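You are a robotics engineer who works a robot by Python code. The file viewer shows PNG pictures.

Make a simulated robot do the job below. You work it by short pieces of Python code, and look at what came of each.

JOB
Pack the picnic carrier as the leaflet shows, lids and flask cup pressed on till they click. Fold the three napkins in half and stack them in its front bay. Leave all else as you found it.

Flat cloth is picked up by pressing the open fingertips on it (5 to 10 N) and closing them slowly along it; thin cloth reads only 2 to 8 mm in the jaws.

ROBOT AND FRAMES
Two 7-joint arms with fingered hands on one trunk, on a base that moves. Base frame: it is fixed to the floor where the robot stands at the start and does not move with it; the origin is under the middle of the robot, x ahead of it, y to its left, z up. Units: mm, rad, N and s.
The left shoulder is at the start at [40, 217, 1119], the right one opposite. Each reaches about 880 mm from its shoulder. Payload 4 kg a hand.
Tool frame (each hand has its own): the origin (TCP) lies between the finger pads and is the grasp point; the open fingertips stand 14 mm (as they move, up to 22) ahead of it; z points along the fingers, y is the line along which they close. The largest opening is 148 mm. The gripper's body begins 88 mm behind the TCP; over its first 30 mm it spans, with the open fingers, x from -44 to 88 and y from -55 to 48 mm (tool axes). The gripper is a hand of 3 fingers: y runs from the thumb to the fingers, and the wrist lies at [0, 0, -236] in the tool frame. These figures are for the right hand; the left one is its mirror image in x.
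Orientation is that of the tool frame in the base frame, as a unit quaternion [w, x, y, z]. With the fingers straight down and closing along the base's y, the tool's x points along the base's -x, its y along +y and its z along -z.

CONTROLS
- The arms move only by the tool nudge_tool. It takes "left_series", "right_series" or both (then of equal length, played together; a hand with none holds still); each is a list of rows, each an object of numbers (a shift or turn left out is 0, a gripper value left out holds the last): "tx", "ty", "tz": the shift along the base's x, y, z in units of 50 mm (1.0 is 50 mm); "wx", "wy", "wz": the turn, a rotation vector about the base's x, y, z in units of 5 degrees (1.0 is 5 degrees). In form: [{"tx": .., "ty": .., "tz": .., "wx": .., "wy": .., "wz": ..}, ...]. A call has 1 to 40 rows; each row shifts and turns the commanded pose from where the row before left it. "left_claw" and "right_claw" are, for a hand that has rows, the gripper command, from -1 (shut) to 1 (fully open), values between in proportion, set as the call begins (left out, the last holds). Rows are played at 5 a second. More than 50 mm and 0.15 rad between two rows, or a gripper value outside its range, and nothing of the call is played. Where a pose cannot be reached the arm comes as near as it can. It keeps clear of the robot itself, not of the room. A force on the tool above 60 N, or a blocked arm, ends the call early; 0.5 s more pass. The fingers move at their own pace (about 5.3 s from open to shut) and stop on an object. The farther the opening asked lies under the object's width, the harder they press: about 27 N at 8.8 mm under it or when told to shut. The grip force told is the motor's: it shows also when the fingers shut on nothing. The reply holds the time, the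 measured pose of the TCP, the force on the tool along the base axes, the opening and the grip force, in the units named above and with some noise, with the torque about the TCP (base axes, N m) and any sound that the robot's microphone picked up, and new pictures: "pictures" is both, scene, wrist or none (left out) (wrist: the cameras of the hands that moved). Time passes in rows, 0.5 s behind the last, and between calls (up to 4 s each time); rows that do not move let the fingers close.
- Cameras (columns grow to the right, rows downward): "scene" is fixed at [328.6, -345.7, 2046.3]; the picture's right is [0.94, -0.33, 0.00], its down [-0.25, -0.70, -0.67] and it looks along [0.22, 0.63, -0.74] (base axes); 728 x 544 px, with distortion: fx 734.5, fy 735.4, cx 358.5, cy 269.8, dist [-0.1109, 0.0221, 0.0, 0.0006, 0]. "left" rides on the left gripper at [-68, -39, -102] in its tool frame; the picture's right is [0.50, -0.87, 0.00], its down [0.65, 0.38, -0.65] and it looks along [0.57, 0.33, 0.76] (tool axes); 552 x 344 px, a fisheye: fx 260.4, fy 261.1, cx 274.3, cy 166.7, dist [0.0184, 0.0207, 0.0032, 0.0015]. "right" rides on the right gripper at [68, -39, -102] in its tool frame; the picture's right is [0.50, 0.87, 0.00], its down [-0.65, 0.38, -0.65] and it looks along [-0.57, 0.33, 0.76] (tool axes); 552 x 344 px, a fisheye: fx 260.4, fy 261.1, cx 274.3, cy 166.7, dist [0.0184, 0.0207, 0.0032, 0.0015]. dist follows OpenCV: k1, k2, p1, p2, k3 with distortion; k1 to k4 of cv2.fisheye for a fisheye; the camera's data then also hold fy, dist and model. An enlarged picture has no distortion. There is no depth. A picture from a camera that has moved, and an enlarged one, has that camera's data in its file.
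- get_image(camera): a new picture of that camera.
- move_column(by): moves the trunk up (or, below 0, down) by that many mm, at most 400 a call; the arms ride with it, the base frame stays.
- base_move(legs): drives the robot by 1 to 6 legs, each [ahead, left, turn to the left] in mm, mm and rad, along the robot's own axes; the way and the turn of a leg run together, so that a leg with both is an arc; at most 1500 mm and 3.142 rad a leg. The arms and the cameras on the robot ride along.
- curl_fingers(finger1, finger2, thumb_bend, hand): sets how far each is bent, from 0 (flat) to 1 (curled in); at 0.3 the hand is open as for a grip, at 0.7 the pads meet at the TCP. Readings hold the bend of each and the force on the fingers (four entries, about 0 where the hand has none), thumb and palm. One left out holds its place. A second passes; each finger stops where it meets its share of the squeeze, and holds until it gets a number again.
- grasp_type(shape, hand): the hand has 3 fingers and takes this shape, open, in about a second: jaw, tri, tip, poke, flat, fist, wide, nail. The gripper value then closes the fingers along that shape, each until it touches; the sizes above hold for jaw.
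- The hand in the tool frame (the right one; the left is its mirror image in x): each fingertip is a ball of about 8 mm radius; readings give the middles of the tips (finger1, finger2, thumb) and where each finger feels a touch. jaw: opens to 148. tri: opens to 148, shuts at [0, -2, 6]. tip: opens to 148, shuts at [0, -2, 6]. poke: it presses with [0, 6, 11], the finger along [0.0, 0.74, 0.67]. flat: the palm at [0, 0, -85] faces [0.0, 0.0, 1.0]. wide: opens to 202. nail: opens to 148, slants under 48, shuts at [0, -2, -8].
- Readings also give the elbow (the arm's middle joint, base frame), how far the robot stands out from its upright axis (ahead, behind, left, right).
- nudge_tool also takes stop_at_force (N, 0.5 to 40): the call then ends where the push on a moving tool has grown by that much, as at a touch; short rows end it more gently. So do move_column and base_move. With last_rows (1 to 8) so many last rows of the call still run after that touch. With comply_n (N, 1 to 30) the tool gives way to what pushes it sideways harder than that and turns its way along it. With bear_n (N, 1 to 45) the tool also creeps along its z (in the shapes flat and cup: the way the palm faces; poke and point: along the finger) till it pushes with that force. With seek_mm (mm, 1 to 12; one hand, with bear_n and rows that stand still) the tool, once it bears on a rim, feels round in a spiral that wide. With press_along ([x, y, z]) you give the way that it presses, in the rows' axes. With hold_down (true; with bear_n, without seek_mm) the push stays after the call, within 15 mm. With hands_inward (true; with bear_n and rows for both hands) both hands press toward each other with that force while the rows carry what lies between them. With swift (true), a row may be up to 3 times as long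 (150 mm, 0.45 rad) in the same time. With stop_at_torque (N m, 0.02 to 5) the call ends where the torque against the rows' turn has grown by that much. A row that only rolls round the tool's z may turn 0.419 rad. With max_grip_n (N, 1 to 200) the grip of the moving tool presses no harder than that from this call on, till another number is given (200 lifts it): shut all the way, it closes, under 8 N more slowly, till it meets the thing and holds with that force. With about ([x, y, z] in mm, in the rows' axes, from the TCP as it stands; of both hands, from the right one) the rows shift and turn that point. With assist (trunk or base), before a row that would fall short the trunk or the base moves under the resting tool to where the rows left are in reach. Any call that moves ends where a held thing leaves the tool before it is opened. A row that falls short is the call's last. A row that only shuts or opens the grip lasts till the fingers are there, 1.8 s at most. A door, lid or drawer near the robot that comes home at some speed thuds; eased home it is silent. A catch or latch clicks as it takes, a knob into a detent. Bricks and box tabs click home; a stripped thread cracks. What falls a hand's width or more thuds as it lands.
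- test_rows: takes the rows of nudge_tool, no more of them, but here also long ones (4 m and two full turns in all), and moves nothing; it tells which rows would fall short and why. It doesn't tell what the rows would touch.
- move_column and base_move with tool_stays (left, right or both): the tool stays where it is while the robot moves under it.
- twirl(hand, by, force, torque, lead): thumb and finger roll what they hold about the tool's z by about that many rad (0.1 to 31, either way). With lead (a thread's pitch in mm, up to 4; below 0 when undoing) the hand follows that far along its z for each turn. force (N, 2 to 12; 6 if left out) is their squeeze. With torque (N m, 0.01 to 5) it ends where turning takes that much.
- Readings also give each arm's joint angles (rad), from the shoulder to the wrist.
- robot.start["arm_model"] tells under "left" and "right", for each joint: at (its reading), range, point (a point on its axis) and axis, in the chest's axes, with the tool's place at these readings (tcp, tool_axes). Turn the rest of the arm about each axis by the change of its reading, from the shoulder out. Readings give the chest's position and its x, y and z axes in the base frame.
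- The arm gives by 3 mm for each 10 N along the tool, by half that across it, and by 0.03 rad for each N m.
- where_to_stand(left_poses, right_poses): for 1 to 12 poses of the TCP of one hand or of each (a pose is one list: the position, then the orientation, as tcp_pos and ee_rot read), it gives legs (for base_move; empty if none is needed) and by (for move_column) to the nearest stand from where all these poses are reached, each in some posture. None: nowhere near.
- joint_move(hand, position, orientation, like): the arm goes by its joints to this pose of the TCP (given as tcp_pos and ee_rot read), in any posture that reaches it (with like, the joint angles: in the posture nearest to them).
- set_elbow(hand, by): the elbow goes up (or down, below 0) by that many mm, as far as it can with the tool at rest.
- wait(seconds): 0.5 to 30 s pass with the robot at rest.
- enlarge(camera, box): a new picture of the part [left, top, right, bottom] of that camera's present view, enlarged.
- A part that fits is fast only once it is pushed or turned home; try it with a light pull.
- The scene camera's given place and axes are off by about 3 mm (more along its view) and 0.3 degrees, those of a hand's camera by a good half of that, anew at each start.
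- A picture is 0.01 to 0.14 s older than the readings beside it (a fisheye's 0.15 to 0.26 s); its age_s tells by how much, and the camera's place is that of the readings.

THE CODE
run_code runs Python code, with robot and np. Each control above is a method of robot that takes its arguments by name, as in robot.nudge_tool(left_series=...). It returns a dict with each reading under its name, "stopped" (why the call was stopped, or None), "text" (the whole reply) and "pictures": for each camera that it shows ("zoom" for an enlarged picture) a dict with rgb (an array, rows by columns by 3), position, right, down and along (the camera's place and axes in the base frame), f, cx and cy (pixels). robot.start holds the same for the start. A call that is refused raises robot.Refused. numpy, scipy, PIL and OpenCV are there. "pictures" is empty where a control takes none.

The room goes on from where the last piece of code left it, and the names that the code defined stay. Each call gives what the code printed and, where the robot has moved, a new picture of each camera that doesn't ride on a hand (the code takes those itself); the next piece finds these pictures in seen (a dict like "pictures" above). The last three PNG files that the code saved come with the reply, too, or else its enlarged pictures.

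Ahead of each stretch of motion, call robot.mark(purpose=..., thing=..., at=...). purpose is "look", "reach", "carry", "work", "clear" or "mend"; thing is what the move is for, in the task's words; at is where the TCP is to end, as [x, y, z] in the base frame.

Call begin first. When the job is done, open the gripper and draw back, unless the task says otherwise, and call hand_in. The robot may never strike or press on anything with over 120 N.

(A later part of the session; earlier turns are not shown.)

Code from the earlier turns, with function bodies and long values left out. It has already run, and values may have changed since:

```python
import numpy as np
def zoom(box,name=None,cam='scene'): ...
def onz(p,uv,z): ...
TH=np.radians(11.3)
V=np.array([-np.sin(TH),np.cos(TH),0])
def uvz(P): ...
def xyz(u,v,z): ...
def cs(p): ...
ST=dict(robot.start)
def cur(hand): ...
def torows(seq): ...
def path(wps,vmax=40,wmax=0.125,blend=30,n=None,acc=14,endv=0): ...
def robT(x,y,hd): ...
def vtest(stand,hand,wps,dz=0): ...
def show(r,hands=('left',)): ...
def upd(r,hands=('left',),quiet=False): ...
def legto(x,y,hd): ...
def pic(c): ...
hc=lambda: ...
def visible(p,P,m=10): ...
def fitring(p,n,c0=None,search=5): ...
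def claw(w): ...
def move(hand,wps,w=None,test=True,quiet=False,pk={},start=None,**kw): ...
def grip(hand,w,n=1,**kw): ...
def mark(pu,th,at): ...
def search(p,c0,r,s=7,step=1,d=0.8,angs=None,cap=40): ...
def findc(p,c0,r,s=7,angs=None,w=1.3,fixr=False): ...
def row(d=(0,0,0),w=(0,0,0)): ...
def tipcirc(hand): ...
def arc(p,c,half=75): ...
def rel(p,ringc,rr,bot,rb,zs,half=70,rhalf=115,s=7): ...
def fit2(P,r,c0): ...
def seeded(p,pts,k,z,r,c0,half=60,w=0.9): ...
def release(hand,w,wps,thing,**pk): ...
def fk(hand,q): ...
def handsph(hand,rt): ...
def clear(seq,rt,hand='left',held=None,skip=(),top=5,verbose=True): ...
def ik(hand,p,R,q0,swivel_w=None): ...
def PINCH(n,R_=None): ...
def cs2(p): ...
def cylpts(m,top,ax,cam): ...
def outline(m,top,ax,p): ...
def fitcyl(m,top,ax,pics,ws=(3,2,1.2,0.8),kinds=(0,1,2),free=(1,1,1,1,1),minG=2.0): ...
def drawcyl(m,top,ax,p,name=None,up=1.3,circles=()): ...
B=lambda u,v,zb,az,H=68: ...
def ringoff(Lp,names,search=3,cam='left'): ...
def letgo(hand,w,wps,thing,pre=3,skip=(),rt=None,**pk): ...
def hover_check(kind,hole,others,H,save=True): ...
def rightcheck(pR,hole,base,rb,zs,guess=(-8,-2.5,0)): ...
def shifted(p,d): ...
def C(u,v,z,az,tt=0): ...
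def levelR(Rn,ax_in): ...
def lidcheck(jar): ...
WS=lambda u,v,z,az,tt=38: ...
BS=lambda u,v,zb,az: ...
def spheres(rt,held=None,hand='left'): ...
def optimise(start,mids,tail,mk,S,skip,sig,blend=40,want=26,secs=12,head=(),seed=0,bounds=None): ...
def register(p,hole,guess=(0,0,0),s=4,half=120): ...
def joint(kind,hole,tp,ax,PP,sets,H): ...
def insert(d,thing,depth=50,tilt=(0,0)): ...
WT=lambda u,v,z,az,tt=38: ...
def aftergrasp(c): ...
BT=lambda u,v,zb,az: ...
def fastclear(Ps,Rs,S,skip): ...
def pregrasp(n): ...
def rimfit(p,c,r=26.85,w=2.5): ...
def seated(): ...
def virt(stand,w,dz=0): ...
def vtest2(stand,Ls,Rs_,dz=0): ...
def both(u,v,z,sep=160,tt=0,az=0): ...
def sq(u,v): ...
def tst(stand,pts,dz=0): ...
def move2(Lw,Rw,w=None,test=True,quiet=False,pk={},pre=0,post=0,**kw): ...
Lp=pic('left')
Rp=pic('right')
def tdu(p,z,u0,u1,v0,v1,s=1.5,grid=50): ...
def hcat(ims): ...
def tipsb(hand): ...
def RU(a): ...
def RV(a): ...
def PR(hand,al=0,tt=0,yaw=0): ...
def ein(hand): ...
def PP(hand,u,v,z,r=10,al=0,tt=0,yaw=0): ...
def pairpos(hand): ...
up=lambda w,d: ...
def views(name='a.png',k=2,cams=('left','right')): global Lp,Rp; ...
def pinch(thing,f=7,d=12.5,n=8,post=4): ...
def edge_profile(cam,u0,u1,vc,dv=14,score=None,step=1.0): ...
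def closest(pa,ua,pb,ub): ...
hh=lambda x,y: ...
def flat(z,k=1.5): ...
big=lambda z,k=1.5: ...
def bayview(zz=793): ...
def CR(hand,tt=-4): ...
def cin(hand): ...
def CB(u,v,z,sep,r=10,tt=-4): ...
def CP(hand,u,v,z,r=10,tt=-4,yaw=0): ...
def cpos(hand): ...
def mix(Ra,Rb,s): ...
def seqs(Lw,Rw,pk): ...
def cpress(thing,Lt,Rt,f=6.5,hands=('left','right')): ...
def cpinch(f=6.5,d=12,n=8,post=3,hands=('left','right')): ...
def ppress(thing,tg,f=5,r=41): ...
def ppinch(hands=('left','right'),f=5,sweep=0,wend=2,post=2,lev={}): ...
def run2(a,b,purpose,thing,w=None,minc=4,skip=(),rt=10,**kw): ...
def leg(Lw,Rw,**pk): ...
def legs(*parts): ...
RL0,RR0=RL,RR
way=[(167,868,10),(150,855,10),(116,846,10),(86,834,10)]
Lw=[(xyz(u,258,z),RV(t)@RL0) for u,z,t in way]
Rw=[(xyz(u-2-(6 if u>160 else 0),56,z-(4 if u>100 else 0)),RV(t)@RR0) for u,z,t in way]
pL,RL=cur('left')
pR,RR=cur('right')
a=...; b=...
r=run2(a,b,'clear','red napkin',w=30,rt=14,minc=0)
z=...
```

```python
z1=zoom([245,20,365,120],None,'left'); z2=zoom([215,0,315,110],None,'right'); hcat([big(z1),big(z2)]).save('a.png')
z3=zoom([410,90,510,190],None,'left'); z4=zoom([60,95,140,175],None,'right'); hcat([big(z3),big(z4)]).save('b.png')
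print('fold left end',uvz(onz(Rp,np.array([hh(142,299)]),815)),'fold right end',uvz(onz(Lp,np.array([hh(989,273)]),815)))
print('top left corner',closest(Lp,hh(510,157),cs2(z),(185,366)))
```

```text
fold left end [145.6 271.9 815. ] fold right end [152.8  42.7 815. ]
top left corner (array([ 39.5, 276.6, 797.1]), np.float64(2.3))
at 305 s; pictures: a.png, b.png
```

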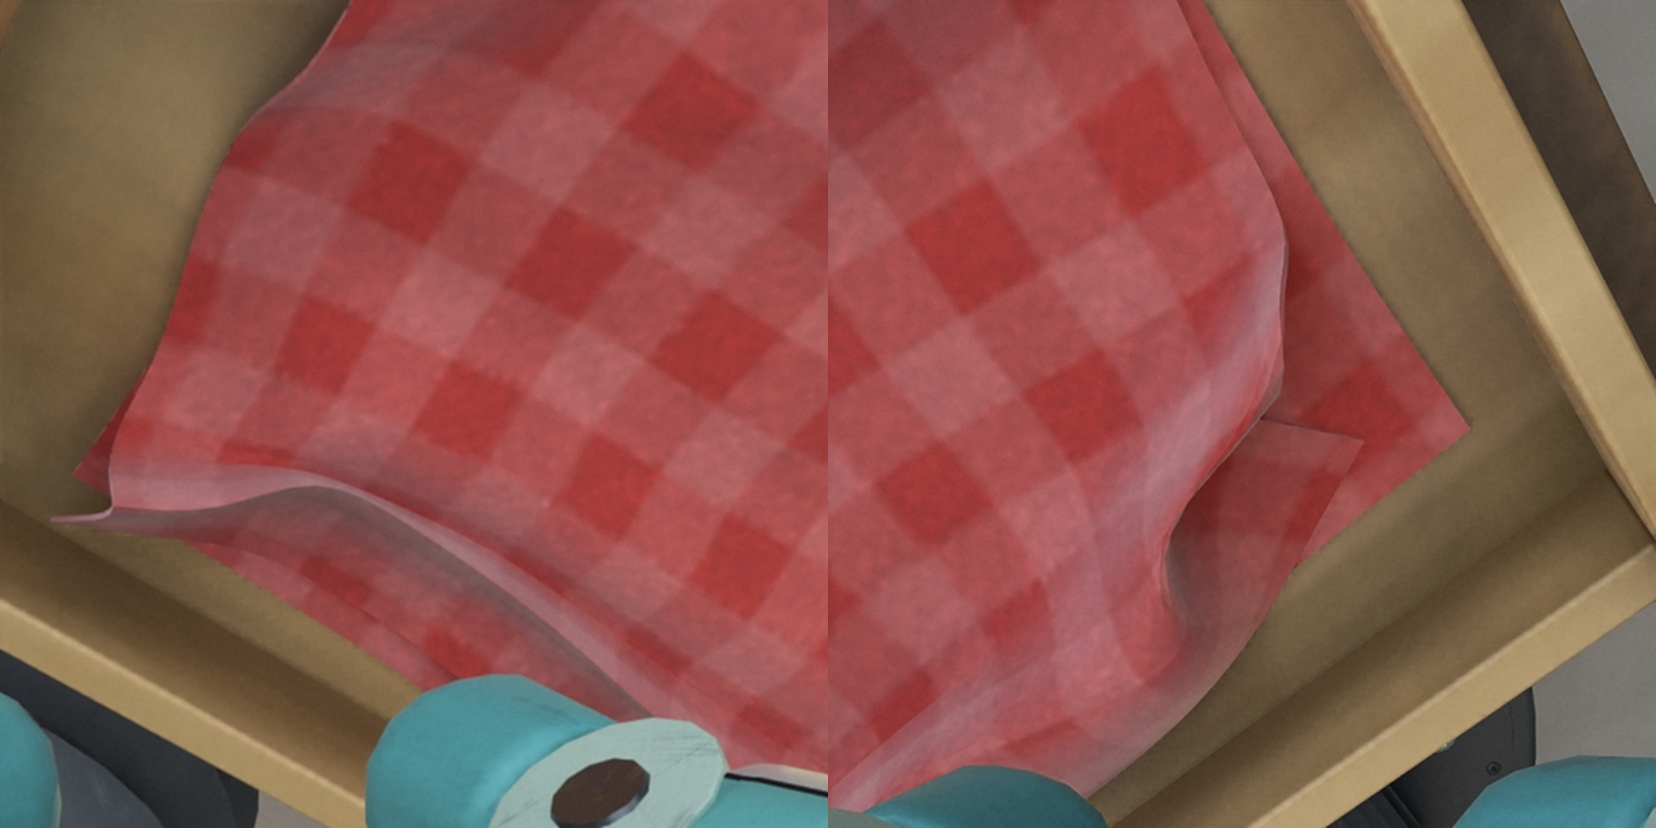

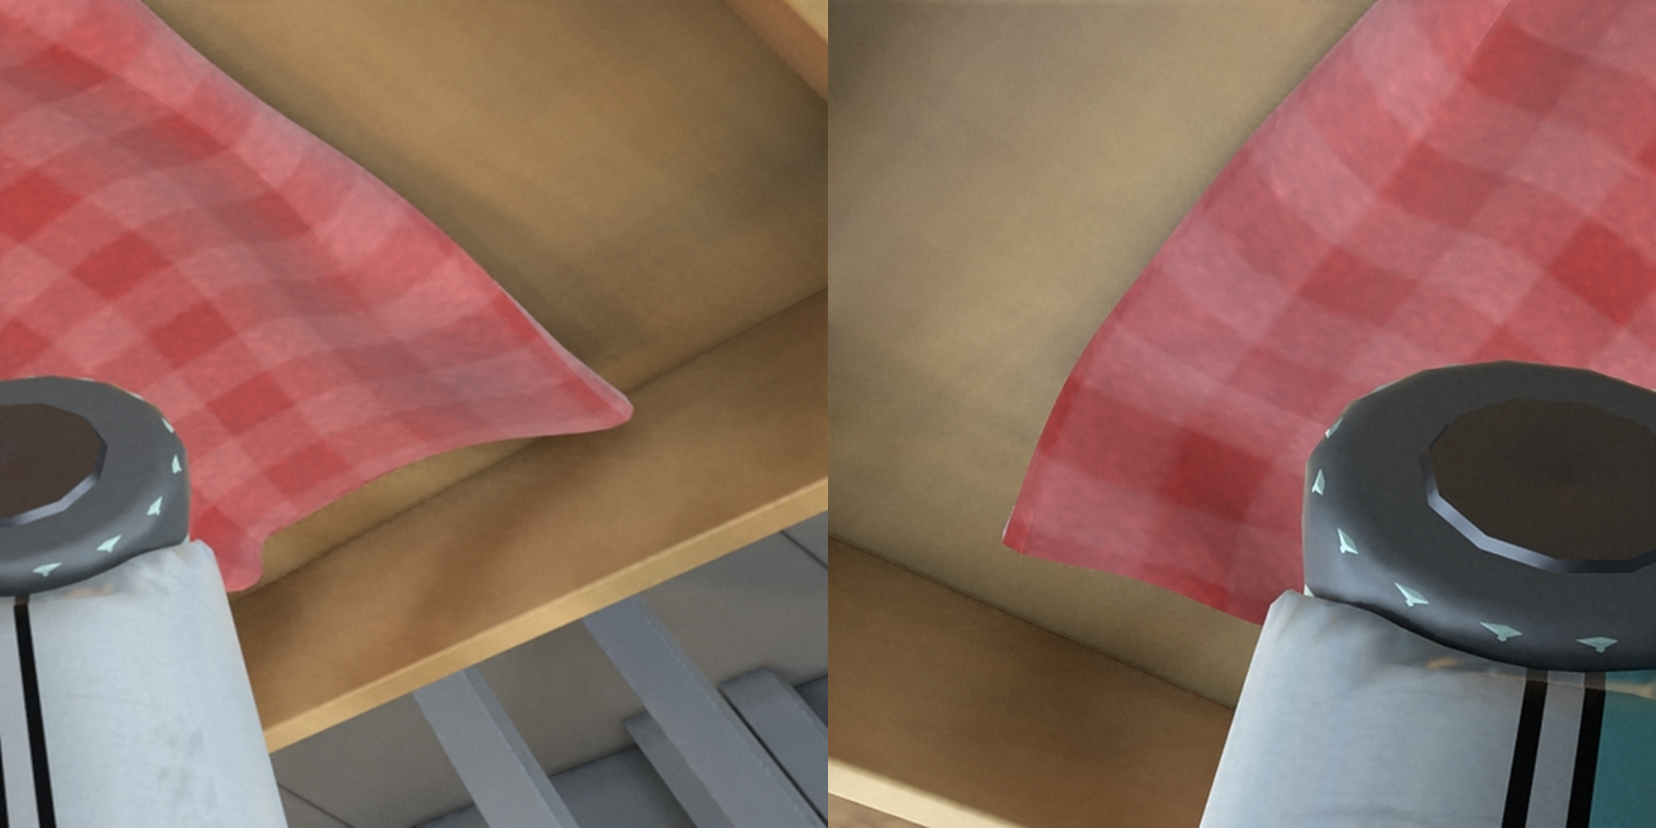

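```python
zy=zoom([85,190,375,380],None); tdu(cs2(zy),781,-10,570,600,940,2,20).save('a.png')
def cornerposes(cl,cr,z=789,r=41):
    return PP('left',cl[0],cl[1],z,r,4),PP('right',cr[0],cr[1],z,r,4)
Y=cornerposes((55,875),(48,672)); Y2=cornerposes((80,875),(73,672),r=10); Y3=(xyz(110,876,1085),PR('left',4)),(xyz(110,672,1072),PR('right',4))
for st in ((-290,570),(-300,570),(-310,600)): print(st,tst(sq(*st),[(up(Y[0],100),up(Y[1],100)),Y,Y2,Y3]))
B=cornerposes((325,870),(332,668)); B2=cornerposes((350,870),(357,668),r=10); B3=(xyz(300,871,1085),PR('left',4)),(xyz(300,668,1072),PR('right',4))
for st in ((-262,700),(-262,770),(-255,740)): print(st,tst(sq(*st),[(up(B[0],100),up(B[1],100)),B,B2,B3]))
dr=[((xyz(u,260,z),PR('left',4,-t)),(xyz(u,57,z-12),PR('right',4,-t))) for u,z,t in ((0,1084,10),(2,1005,10),(14,965,10),(45,925,10),(166,888,10),(167,868,10),(82,830,10))]
for st in ((-290,350),(-300,350),(-290,400),(-275,380)): print(st,tst(sq(*st),dr))
```

```text
(-290, 570) every row is in reach
(-300, 570) every row is in reach
(-310, 600) every row is in reach
(-262, 700) every row is in reach
(-262, 770) every row is in reach
(-255, 740) every row is in reach
(-290, 350) every row is in reach
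(-300, 350) every row is in reach
(-290, 400) every row is in reach
(-275, 380) every row is in reach
at 305 s; pictures: scene, a.png
```

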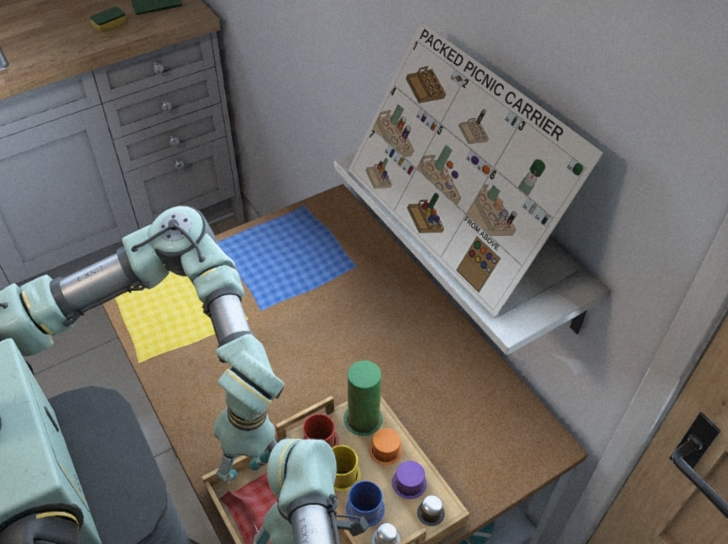

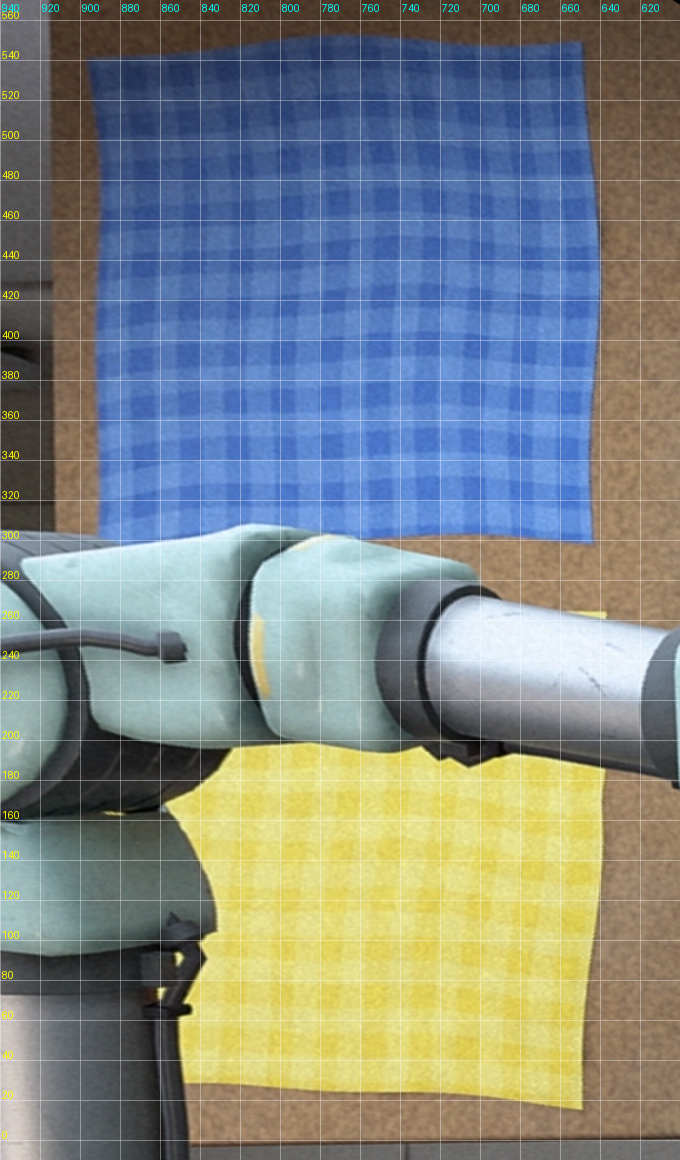

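```python
def drive(u,v,purpose,thing,at):
    mark(purpose,thing,at)
    rr=upd(robot.base_move(legs=[legto(*sq(u,v))]),('left','right'),quiet=True)
    print('t',rr['time_s'],rr['stopped'],'base',np.round(uvz([*ST['robot x, y, heading'][:2],0]),1),round(ST['robot x, y, heading'][2]-TH,3),np.round(uvz(cur('left')[0])),np.round(uvz(cur('right')[0]))); return rr
Y=cornerposes((56,874),(48,672))
r=drive(-290,570,'reach','yellow napkin',Y[0][0])
Lw=[(Y[0][0]+[0,0,110]-30*V,Y[0][1]),up(Y[0],30)]; Rw=[(Y[1][0]+[0,0,110]-30*V,Y[1][1]),up(Y[1],30)]
a,b=legs((Lw,Rw,dict(vmax=40,acc=12,blend=45)))
r=run2(a,b,'reach','yellow napkin',w=66,rt=41)
print(pairpos('left'),pairpos('right'))
views(); hcat([tdu(Lp,781,-20,180,790,950,3.5,10),tdu(Rp,781,-20,180,600,760,3.5,10)]).save('b.png')
```

```text
t 307.3 None base [-293.6  567.9    0. ] 0.001 [ 55. 498. 925.] [ 55. 305. 925.]
  clearance: [(32, 'table', 'f2', 16.0), (167, 'wL', 'th', 0.0)] of 16
  clearance: [(32, 'table', 'f2', 16.0), (74, 'wL', 'th', 1.0)] of 16
t 311.8 stopped: None
left uvz [ 56.5 893.7 826.7] F [0.0, -0.1, 0.3] T [0.02, 0.0, 0.0] w 65.5 gf 0.1 bend [0.52, 0.52, 0.52] ff [0.0, 0.0, 0.0, 0.1, 0.1, 0.0]
  tips [[-35.0, 20.0, 6.2], [35.1, 19.6, 6.1], [0.1, -41.5, 5.5]] q [1.841, 1.133, -2.131, 2.321, -2.203, 1.581, 0.194] elbow [ -76.5 1107.5 1152. ]
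right uvz [ 48.1 652.  826.4] F [0.1, 0.3, 0.0] T [-0.06, 0.0, 0.0] w 66.1 gf 0.2 bend [0.52, 0.52, 0.52] ff [0.1, 0.0, 0.1, 0.0, 0.0, 0.1]
  tips [[35.9, 19.6, 6.2], [-36.1, 20.6, 6.2], [-0.4, -41.5, 6.2]] q [1.639, -0.061, -1.824, 1.874, -2.053, 1.642, 0.913] elbow [ 110.7  406.2 1137. ]
  extra {"left joints allow a turn about the tool's z of": [3.316, -2.967], "right joints allow a turn about the tool's z of": [2.618, -4.014]}
(array([ 57.2, 873.4, 819.5]), np.float64(70.41711439699868)) (array([ 48.1, 672.5, 818.7]), np.float64(71.6303008509667))
at 312 s; pictures: scene, a.png, b.png
```

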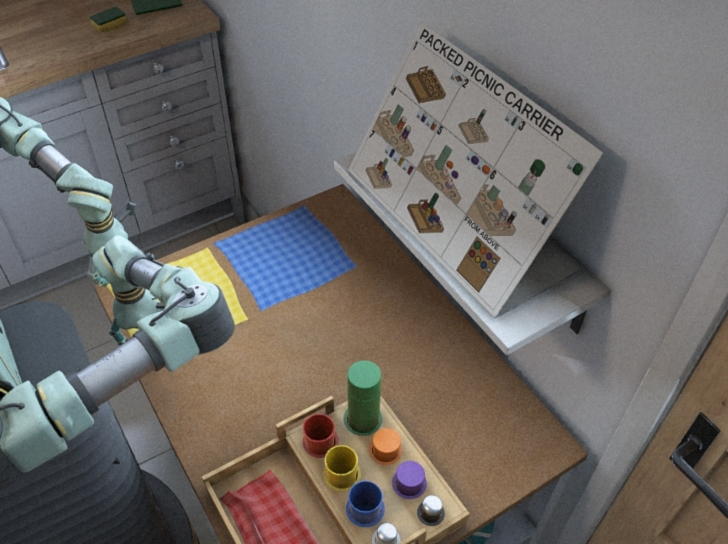

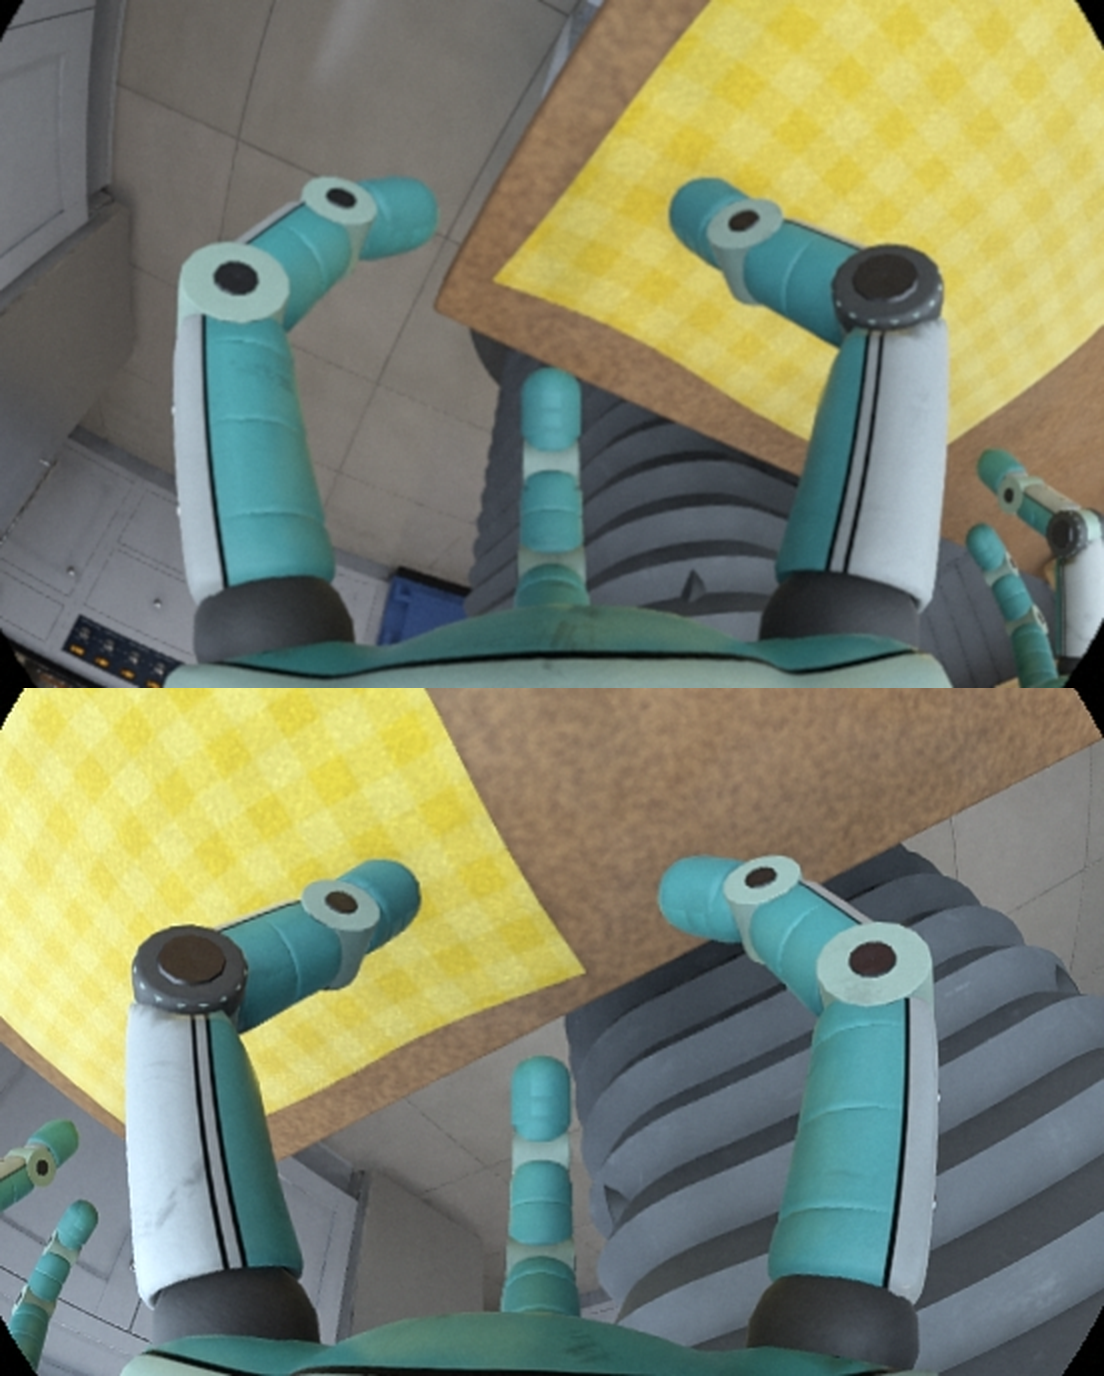

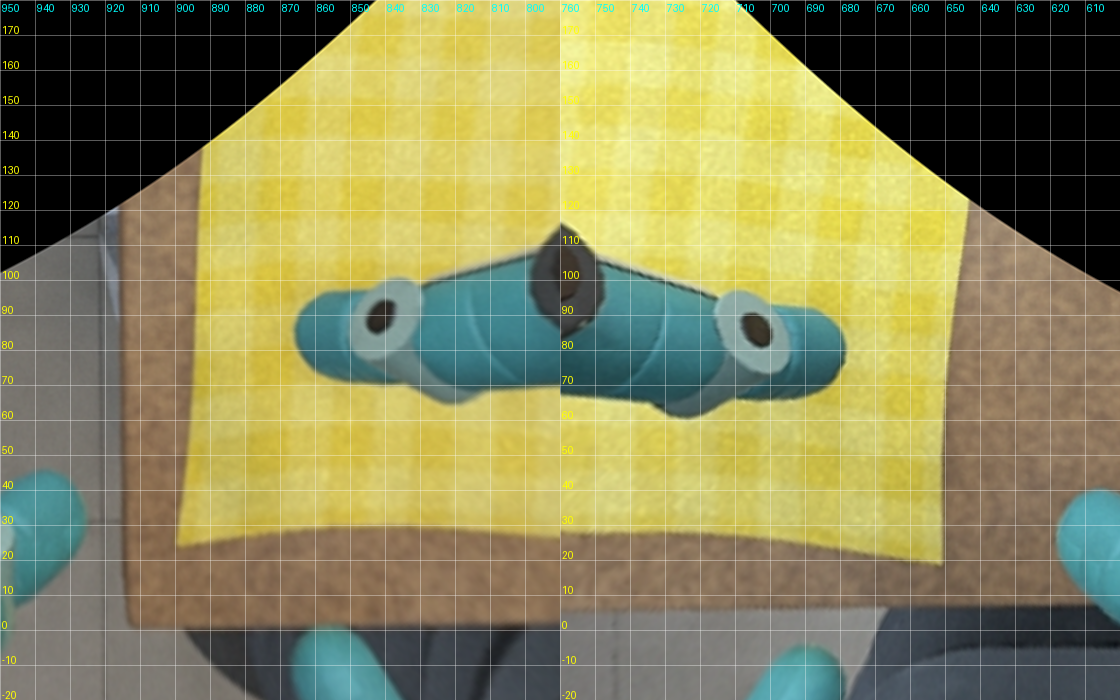

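```python
r=ppress('yellow napkin',{'left':(56.5,874,0,0.7),'right':(51,672,0,0.4)})
def lvl(hd):
    T=uvz(tipsb(hd)); return float(np.clip(np.degrees((T[1,2]-T[2,2]+0.5)/71),-1,2)) 
print(lvl('left'),lvl('right'))
r=ppinch(sweep=24)
views()
z1=zoom([200,60,360,220],None,'left'); z2=zoom([200,60,360,220],None,'right'); hcat([big(z1),big(z2)]).save('b.png')
```

```text
t 315.0 stopped: None
left uvz [ 56.3 893.8 796.3] F [-0.3, -0.5, 2.3] T [-0.01, 0.07, 0.01] w 65.5 gf 0.1 bend [0.52, 0.52, 0.52] ff [0.1, 2.3, 0.1, 0.1, 0.0, 0.0]
  tips [[-35.0, 20.0, 6.2], [34.6, 21.5, 5.9], [0.1, -41.5, 5.5]] q [1.752, 1.122, -2.143, 2.302, -2.276, 1.517, 0.246] elbow [ -70.8 1105.3 1137. ]
right uvz [ 50.3 652.4 796.4] F [-0.1, 0.4, 4.9] T [0.11, 0.14, -0.01] w 66.1 gf 0.0 bend [0.52, 0.53, 0.52] ff [0.1, 4.8, 0.0, 0.0, 0.0, 0.0]
  tips [[35.9, 19.6, 6.2], [-34.4, 20.2, 4.7], [-0.4, -41.5, 6.2]] q [1.587, -0.068, -1.874, 1.854, -2.103, 1.602, 0.922] elbow [ 110.1  408.3 1117. ]
  extra {'left_mean force': [0.07, -0.29, 0.84], 'left_touch': [None, [38.7, 16.0, 15.2], None], 'right_mean force': [0.05, 0.3, 1.23], 'right_touch': [None, [-38.1, 15.2, 14.2], None], "left joints allow a turn about the tool's z of": [3.316, -2.967], "right joints allow a turn about the tool's z of": [2.618, -4.014]}
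left [[56.5, 934.4, 792.8], [20.5, 875.0, 788.8], [92.3, 873.4, 789.8]]
right [[51.5, 611.2, 793.1], [15.6, 671.5, 790.1], [86.0, 673.2, 788.9]]
-0.39645449355658063 1.3638383311602262
t 318.3 stopped: None
left uvz [ 81.3 878.5 795.7] F [-0.5, 1.0, 3.1] T [0.15, -0.03, 0.0] w 0.0 gf 26.9 bend [0.7, 0.71, 0.7] ff [0.1, 0.0, 0.1, 0.0, 0.0, 0.1]
  tips [[-1.9, 6.7, 6.2], [6.9, 3.7, 2.8], [0.0, -3.3, 6.2]] q [1.73, 1.042, -2.108, 2.232, -2.241, 1.508, 0.258] elbow [ -46.3 1090.2 1138. ]
right uvz [ 75.8 668.9 795.9] F [2.2, -0.4, 4.1] T [-0.09, -0.13, 0.03] w 2.5 gf 27.0 bend [0.69, 0.7, 0.7] ff [0.0, 0.0, 0.0, 0.1, 0.0, 0.0]
  tips [[4.3, 8.5, 6.6], [-11.4, 7.7, -1.6], [-0.2, 2.3, 5.3]] q [1.59, -0.103, -1.874, 1.726, -2.07, 1.599, 0.829] elbow [ 108.6  420.9 1118. ]
  extra {'left_mean force': [-1.6, 0.92, 4.83], 'right_mean force': [0.54, -1.36, 4.57], "left joints allow a turn about the tool's z of": [3.316, -3.316], "right joints allow a turn about the tool's z of": [2.618, -3.84]}
left [[76.5, 883.9, 789.8], [74.7, 874.6, 792.5], [84.3, 877.3, 789.4]]
right [[70.7, 660.4, 789.9], [63.4, 675.0, 796.9], [73.8, 667.5, 790.7]]
at 319 s; pictures: scene, a.png, b.png
```

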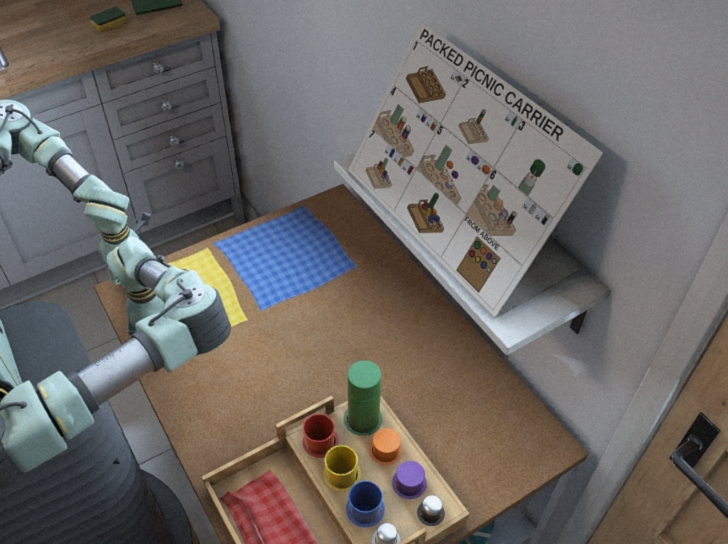

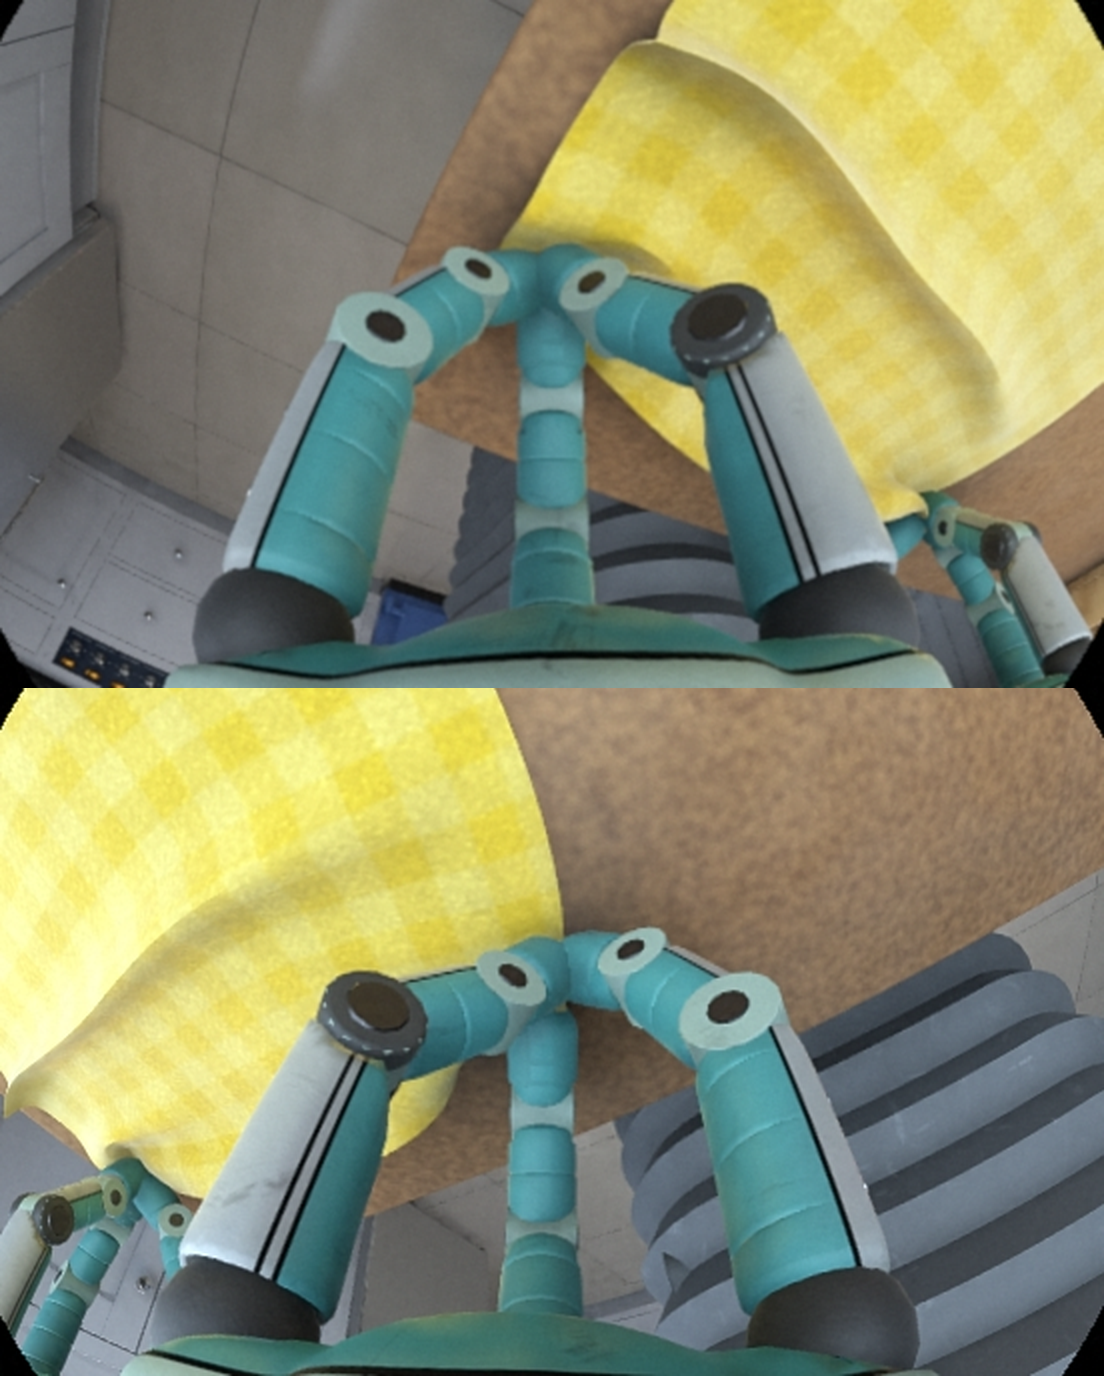

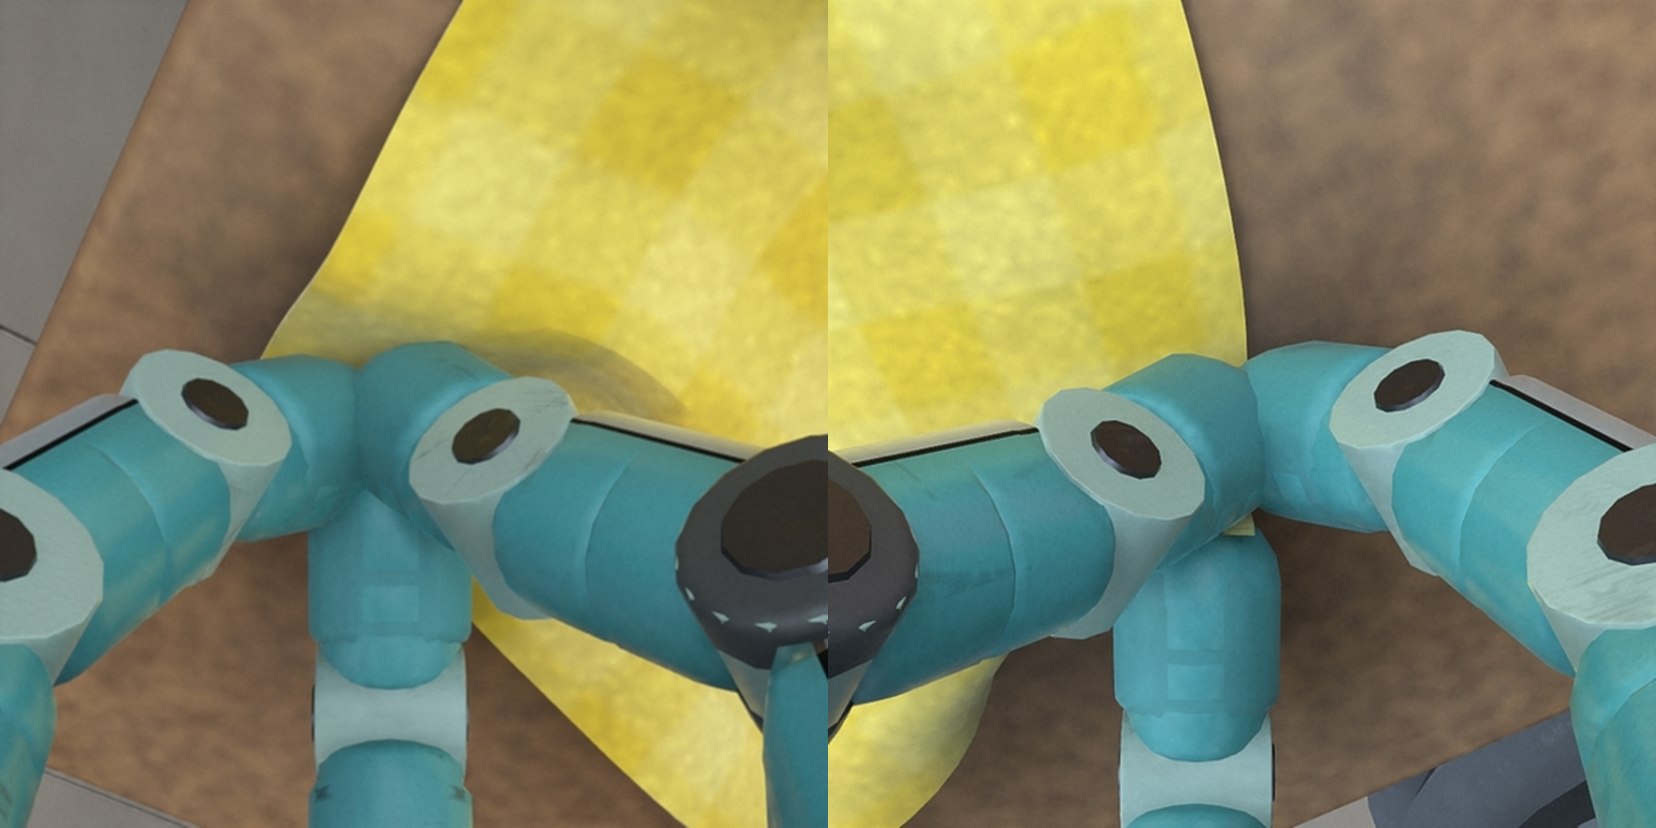

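```python
pL,RL=cur('left'); pR,RR=cur('right')
a,b=legs(([(pL+[0,0,32],RL)],[(pR+[0,0,32],RR)],dict(vmax=10,acc=6)))
r=run2(a,b,'work','yellow napkin',skip=('table',))
views()
z1=zoom([10,210,110,300],None,'right'); z2=zoom([420,215,520,300],None,'left'); hcat([big(z1),big(z2)]).save('b.png')
```

```text
clearance: [(422, 'shelf', 'wrist', 5.0), (517, 'wF', 'f2', 0.0)] of 5
  clearance: [(293, 'wL', 'f1', 0.3), (295, 'wF', 'f1', 0.0)] of 5
t 320.3 stopped: None
left uvz [ 80.5 877.8 826.6] F [-0.1, -0.4, -0.1] T [0.08, 0.0, -0.01] w 3.9 gf 3.5 bend [0.71, 0.69, 0.7] ff [0.0, 0.0, 0.0, 0.1, 0.0, 0.0]
  tips [[-4.4, 5.8, 6.9], [10.0, 5.6, 4.2], [-1.0, -5.7, 4.7]] q [1.805, 1.058, -2.084, 2.26, -2.187, 1.574, 0.213] elbow [ -52.7 1093.5 1152. ]
right uvz [ 74.8 668.8 826.7] F [0.2, 0.2, -0.7] T [-0.04, 0.01, -0.02] w 0.8 gf 27.1 bend [0.7, 0.7, 0.7] ff [0.1, 0.0, 0.0, 0.0, 0.0, 0.0]
  tips [[2.6, 10.4, 7.0], [-11.5, 7.2, -1.2], [-0.2, 2.3, 5.3]] q [1.646, -0.094, -1.833, 1.751, -2.025, 1.634, 0.813] elbow [ 108.   417.9 1140. ]
  extra {"left joints allow a turn about the tool's z of": [3.316, -2.967], "right joints allow a turn about the tool's z of": [2.618, -3.84]}
at 320 s; pictures: scene, a.png, b.png
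```

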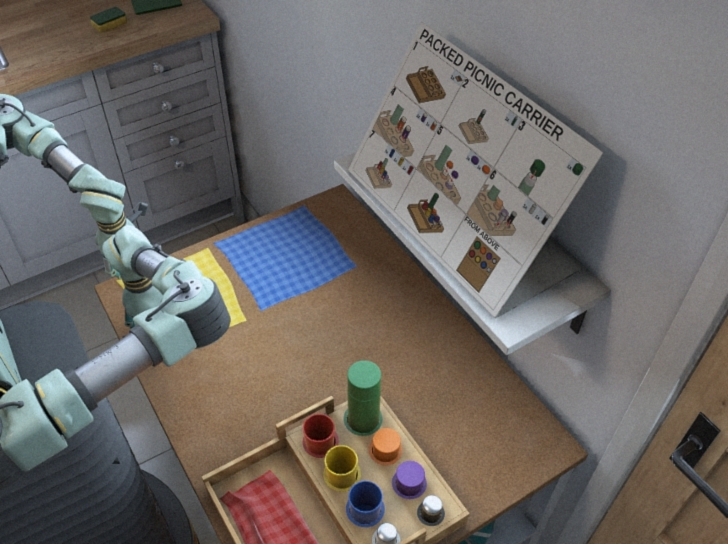

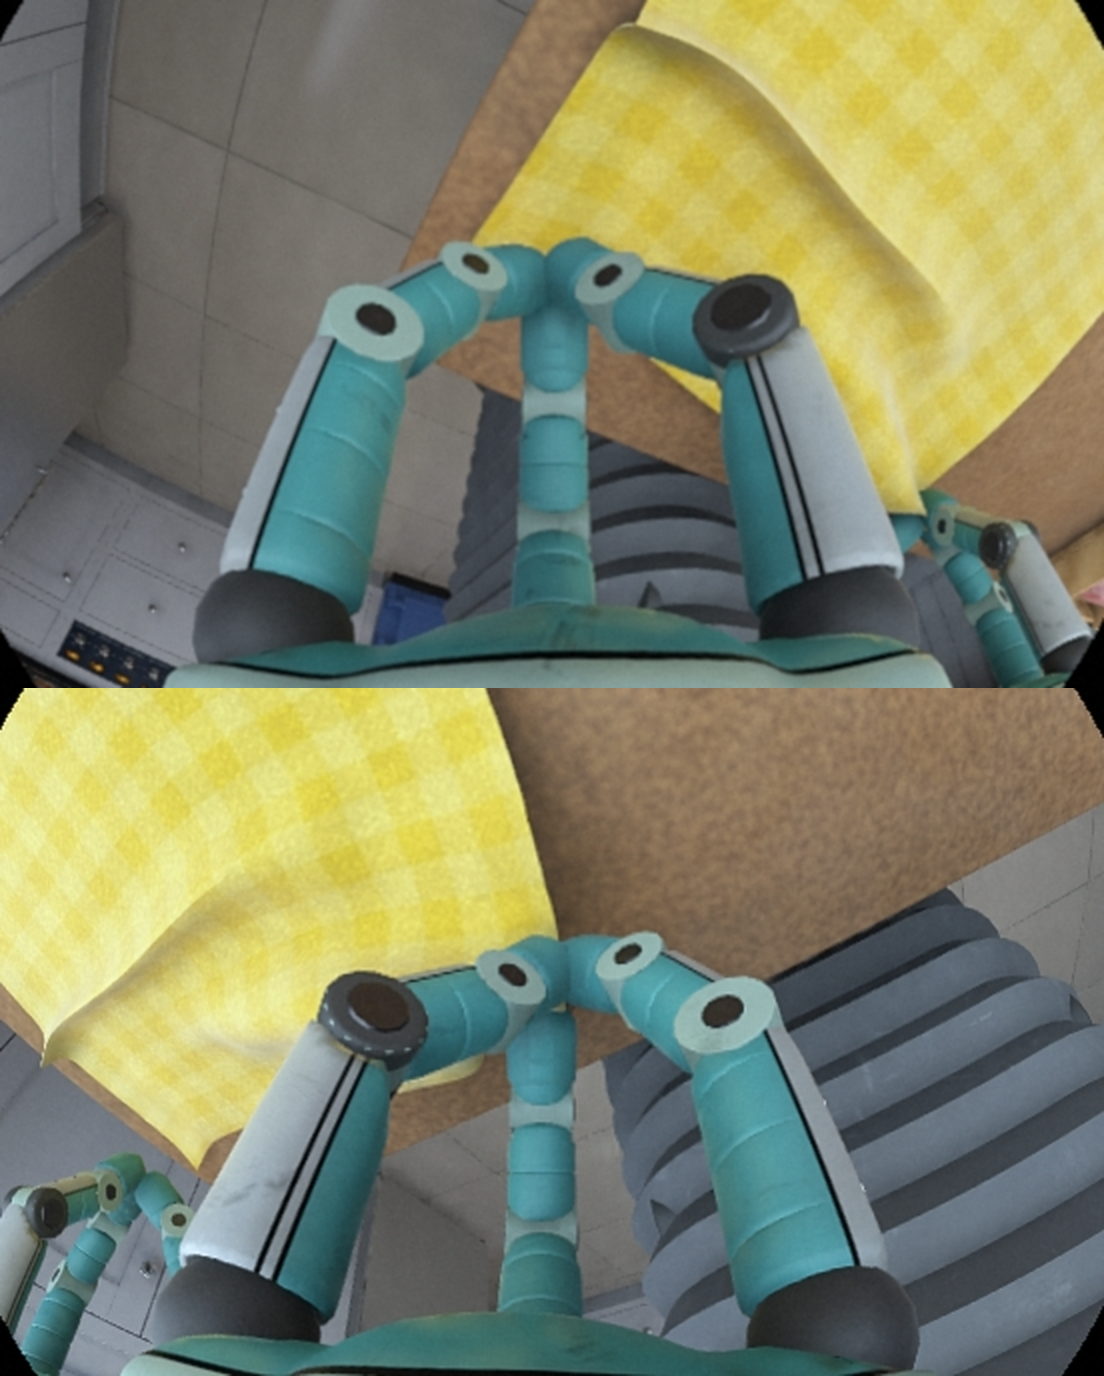

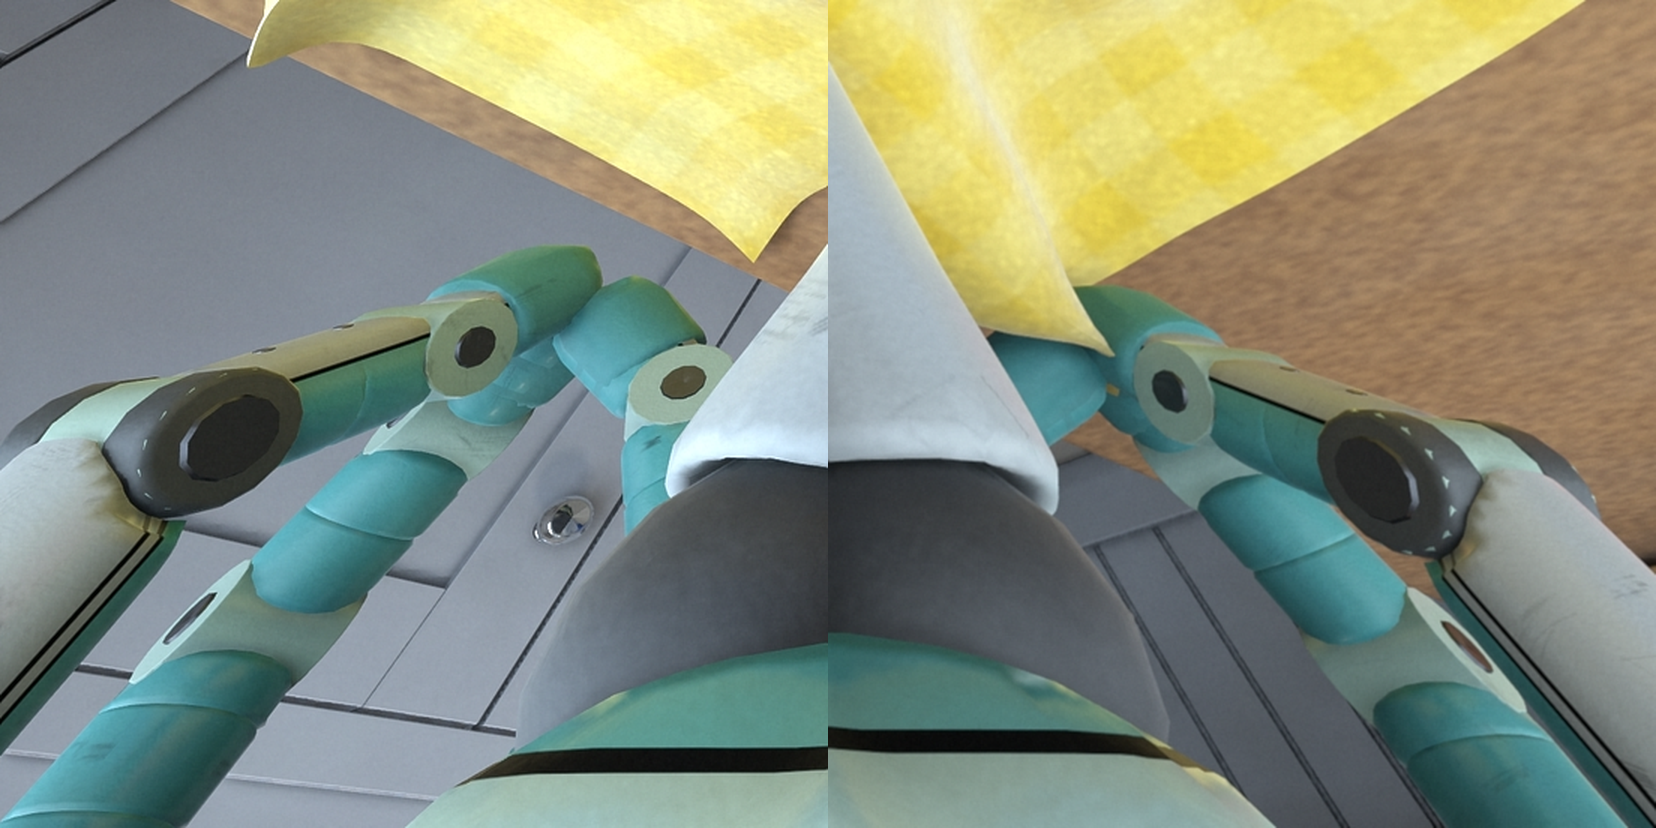

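```python
c=uvz(onz(z1,np.array([[753/1.5,262/1.5]]),789)); print(np.round(c), np.round(uvz(onz(z1,np.array([[753/1.5,262/1.5]]),795))))
W=up(PP('left',c[0]+26,866,789,41,4),28)
mark('mend','yellow napkin',W[0])
seq=path([cur('left'),W],n=8)
r=upd(robot.nudge_tool(left_series=torows(seq),left_claw=claw(66)),('left',))
views(); hcat([tdu(Lp,782,20,220,790,950,3.5,10),tdu(Rp,782,20,220,790,950,3.5,10)]).save('b.png')
```

```text
[ 53. 893. 789.] [ 57. 883. 795.]
t 323.0 stopped: None
left uvz [ 79.1 886.3 824.6] F [0.2, -0.7, 0.2] T [0.13, 0.03, 0.0] w 66.9 gf 0.1 bend [0.52, 0.52, 0.52] ff [0.0, 0.0, 0.1, 0.1, 0.1, 0.1]
  tips [[-36.0, 20.4, 5.8], [35.9, 21.4, 5.3], [0.5, -40.2, 5.4]] q [1.806, 1.077, -2.093, 2.25, -2.185, 1.576, 0.183] elbow [ -58.2 1096.7 1151. ]
  extra {"left joints allow a turn about the tool's z of": [3.316, -3.491]}
at 323 s; pictures: scene, a.png, b.png
```

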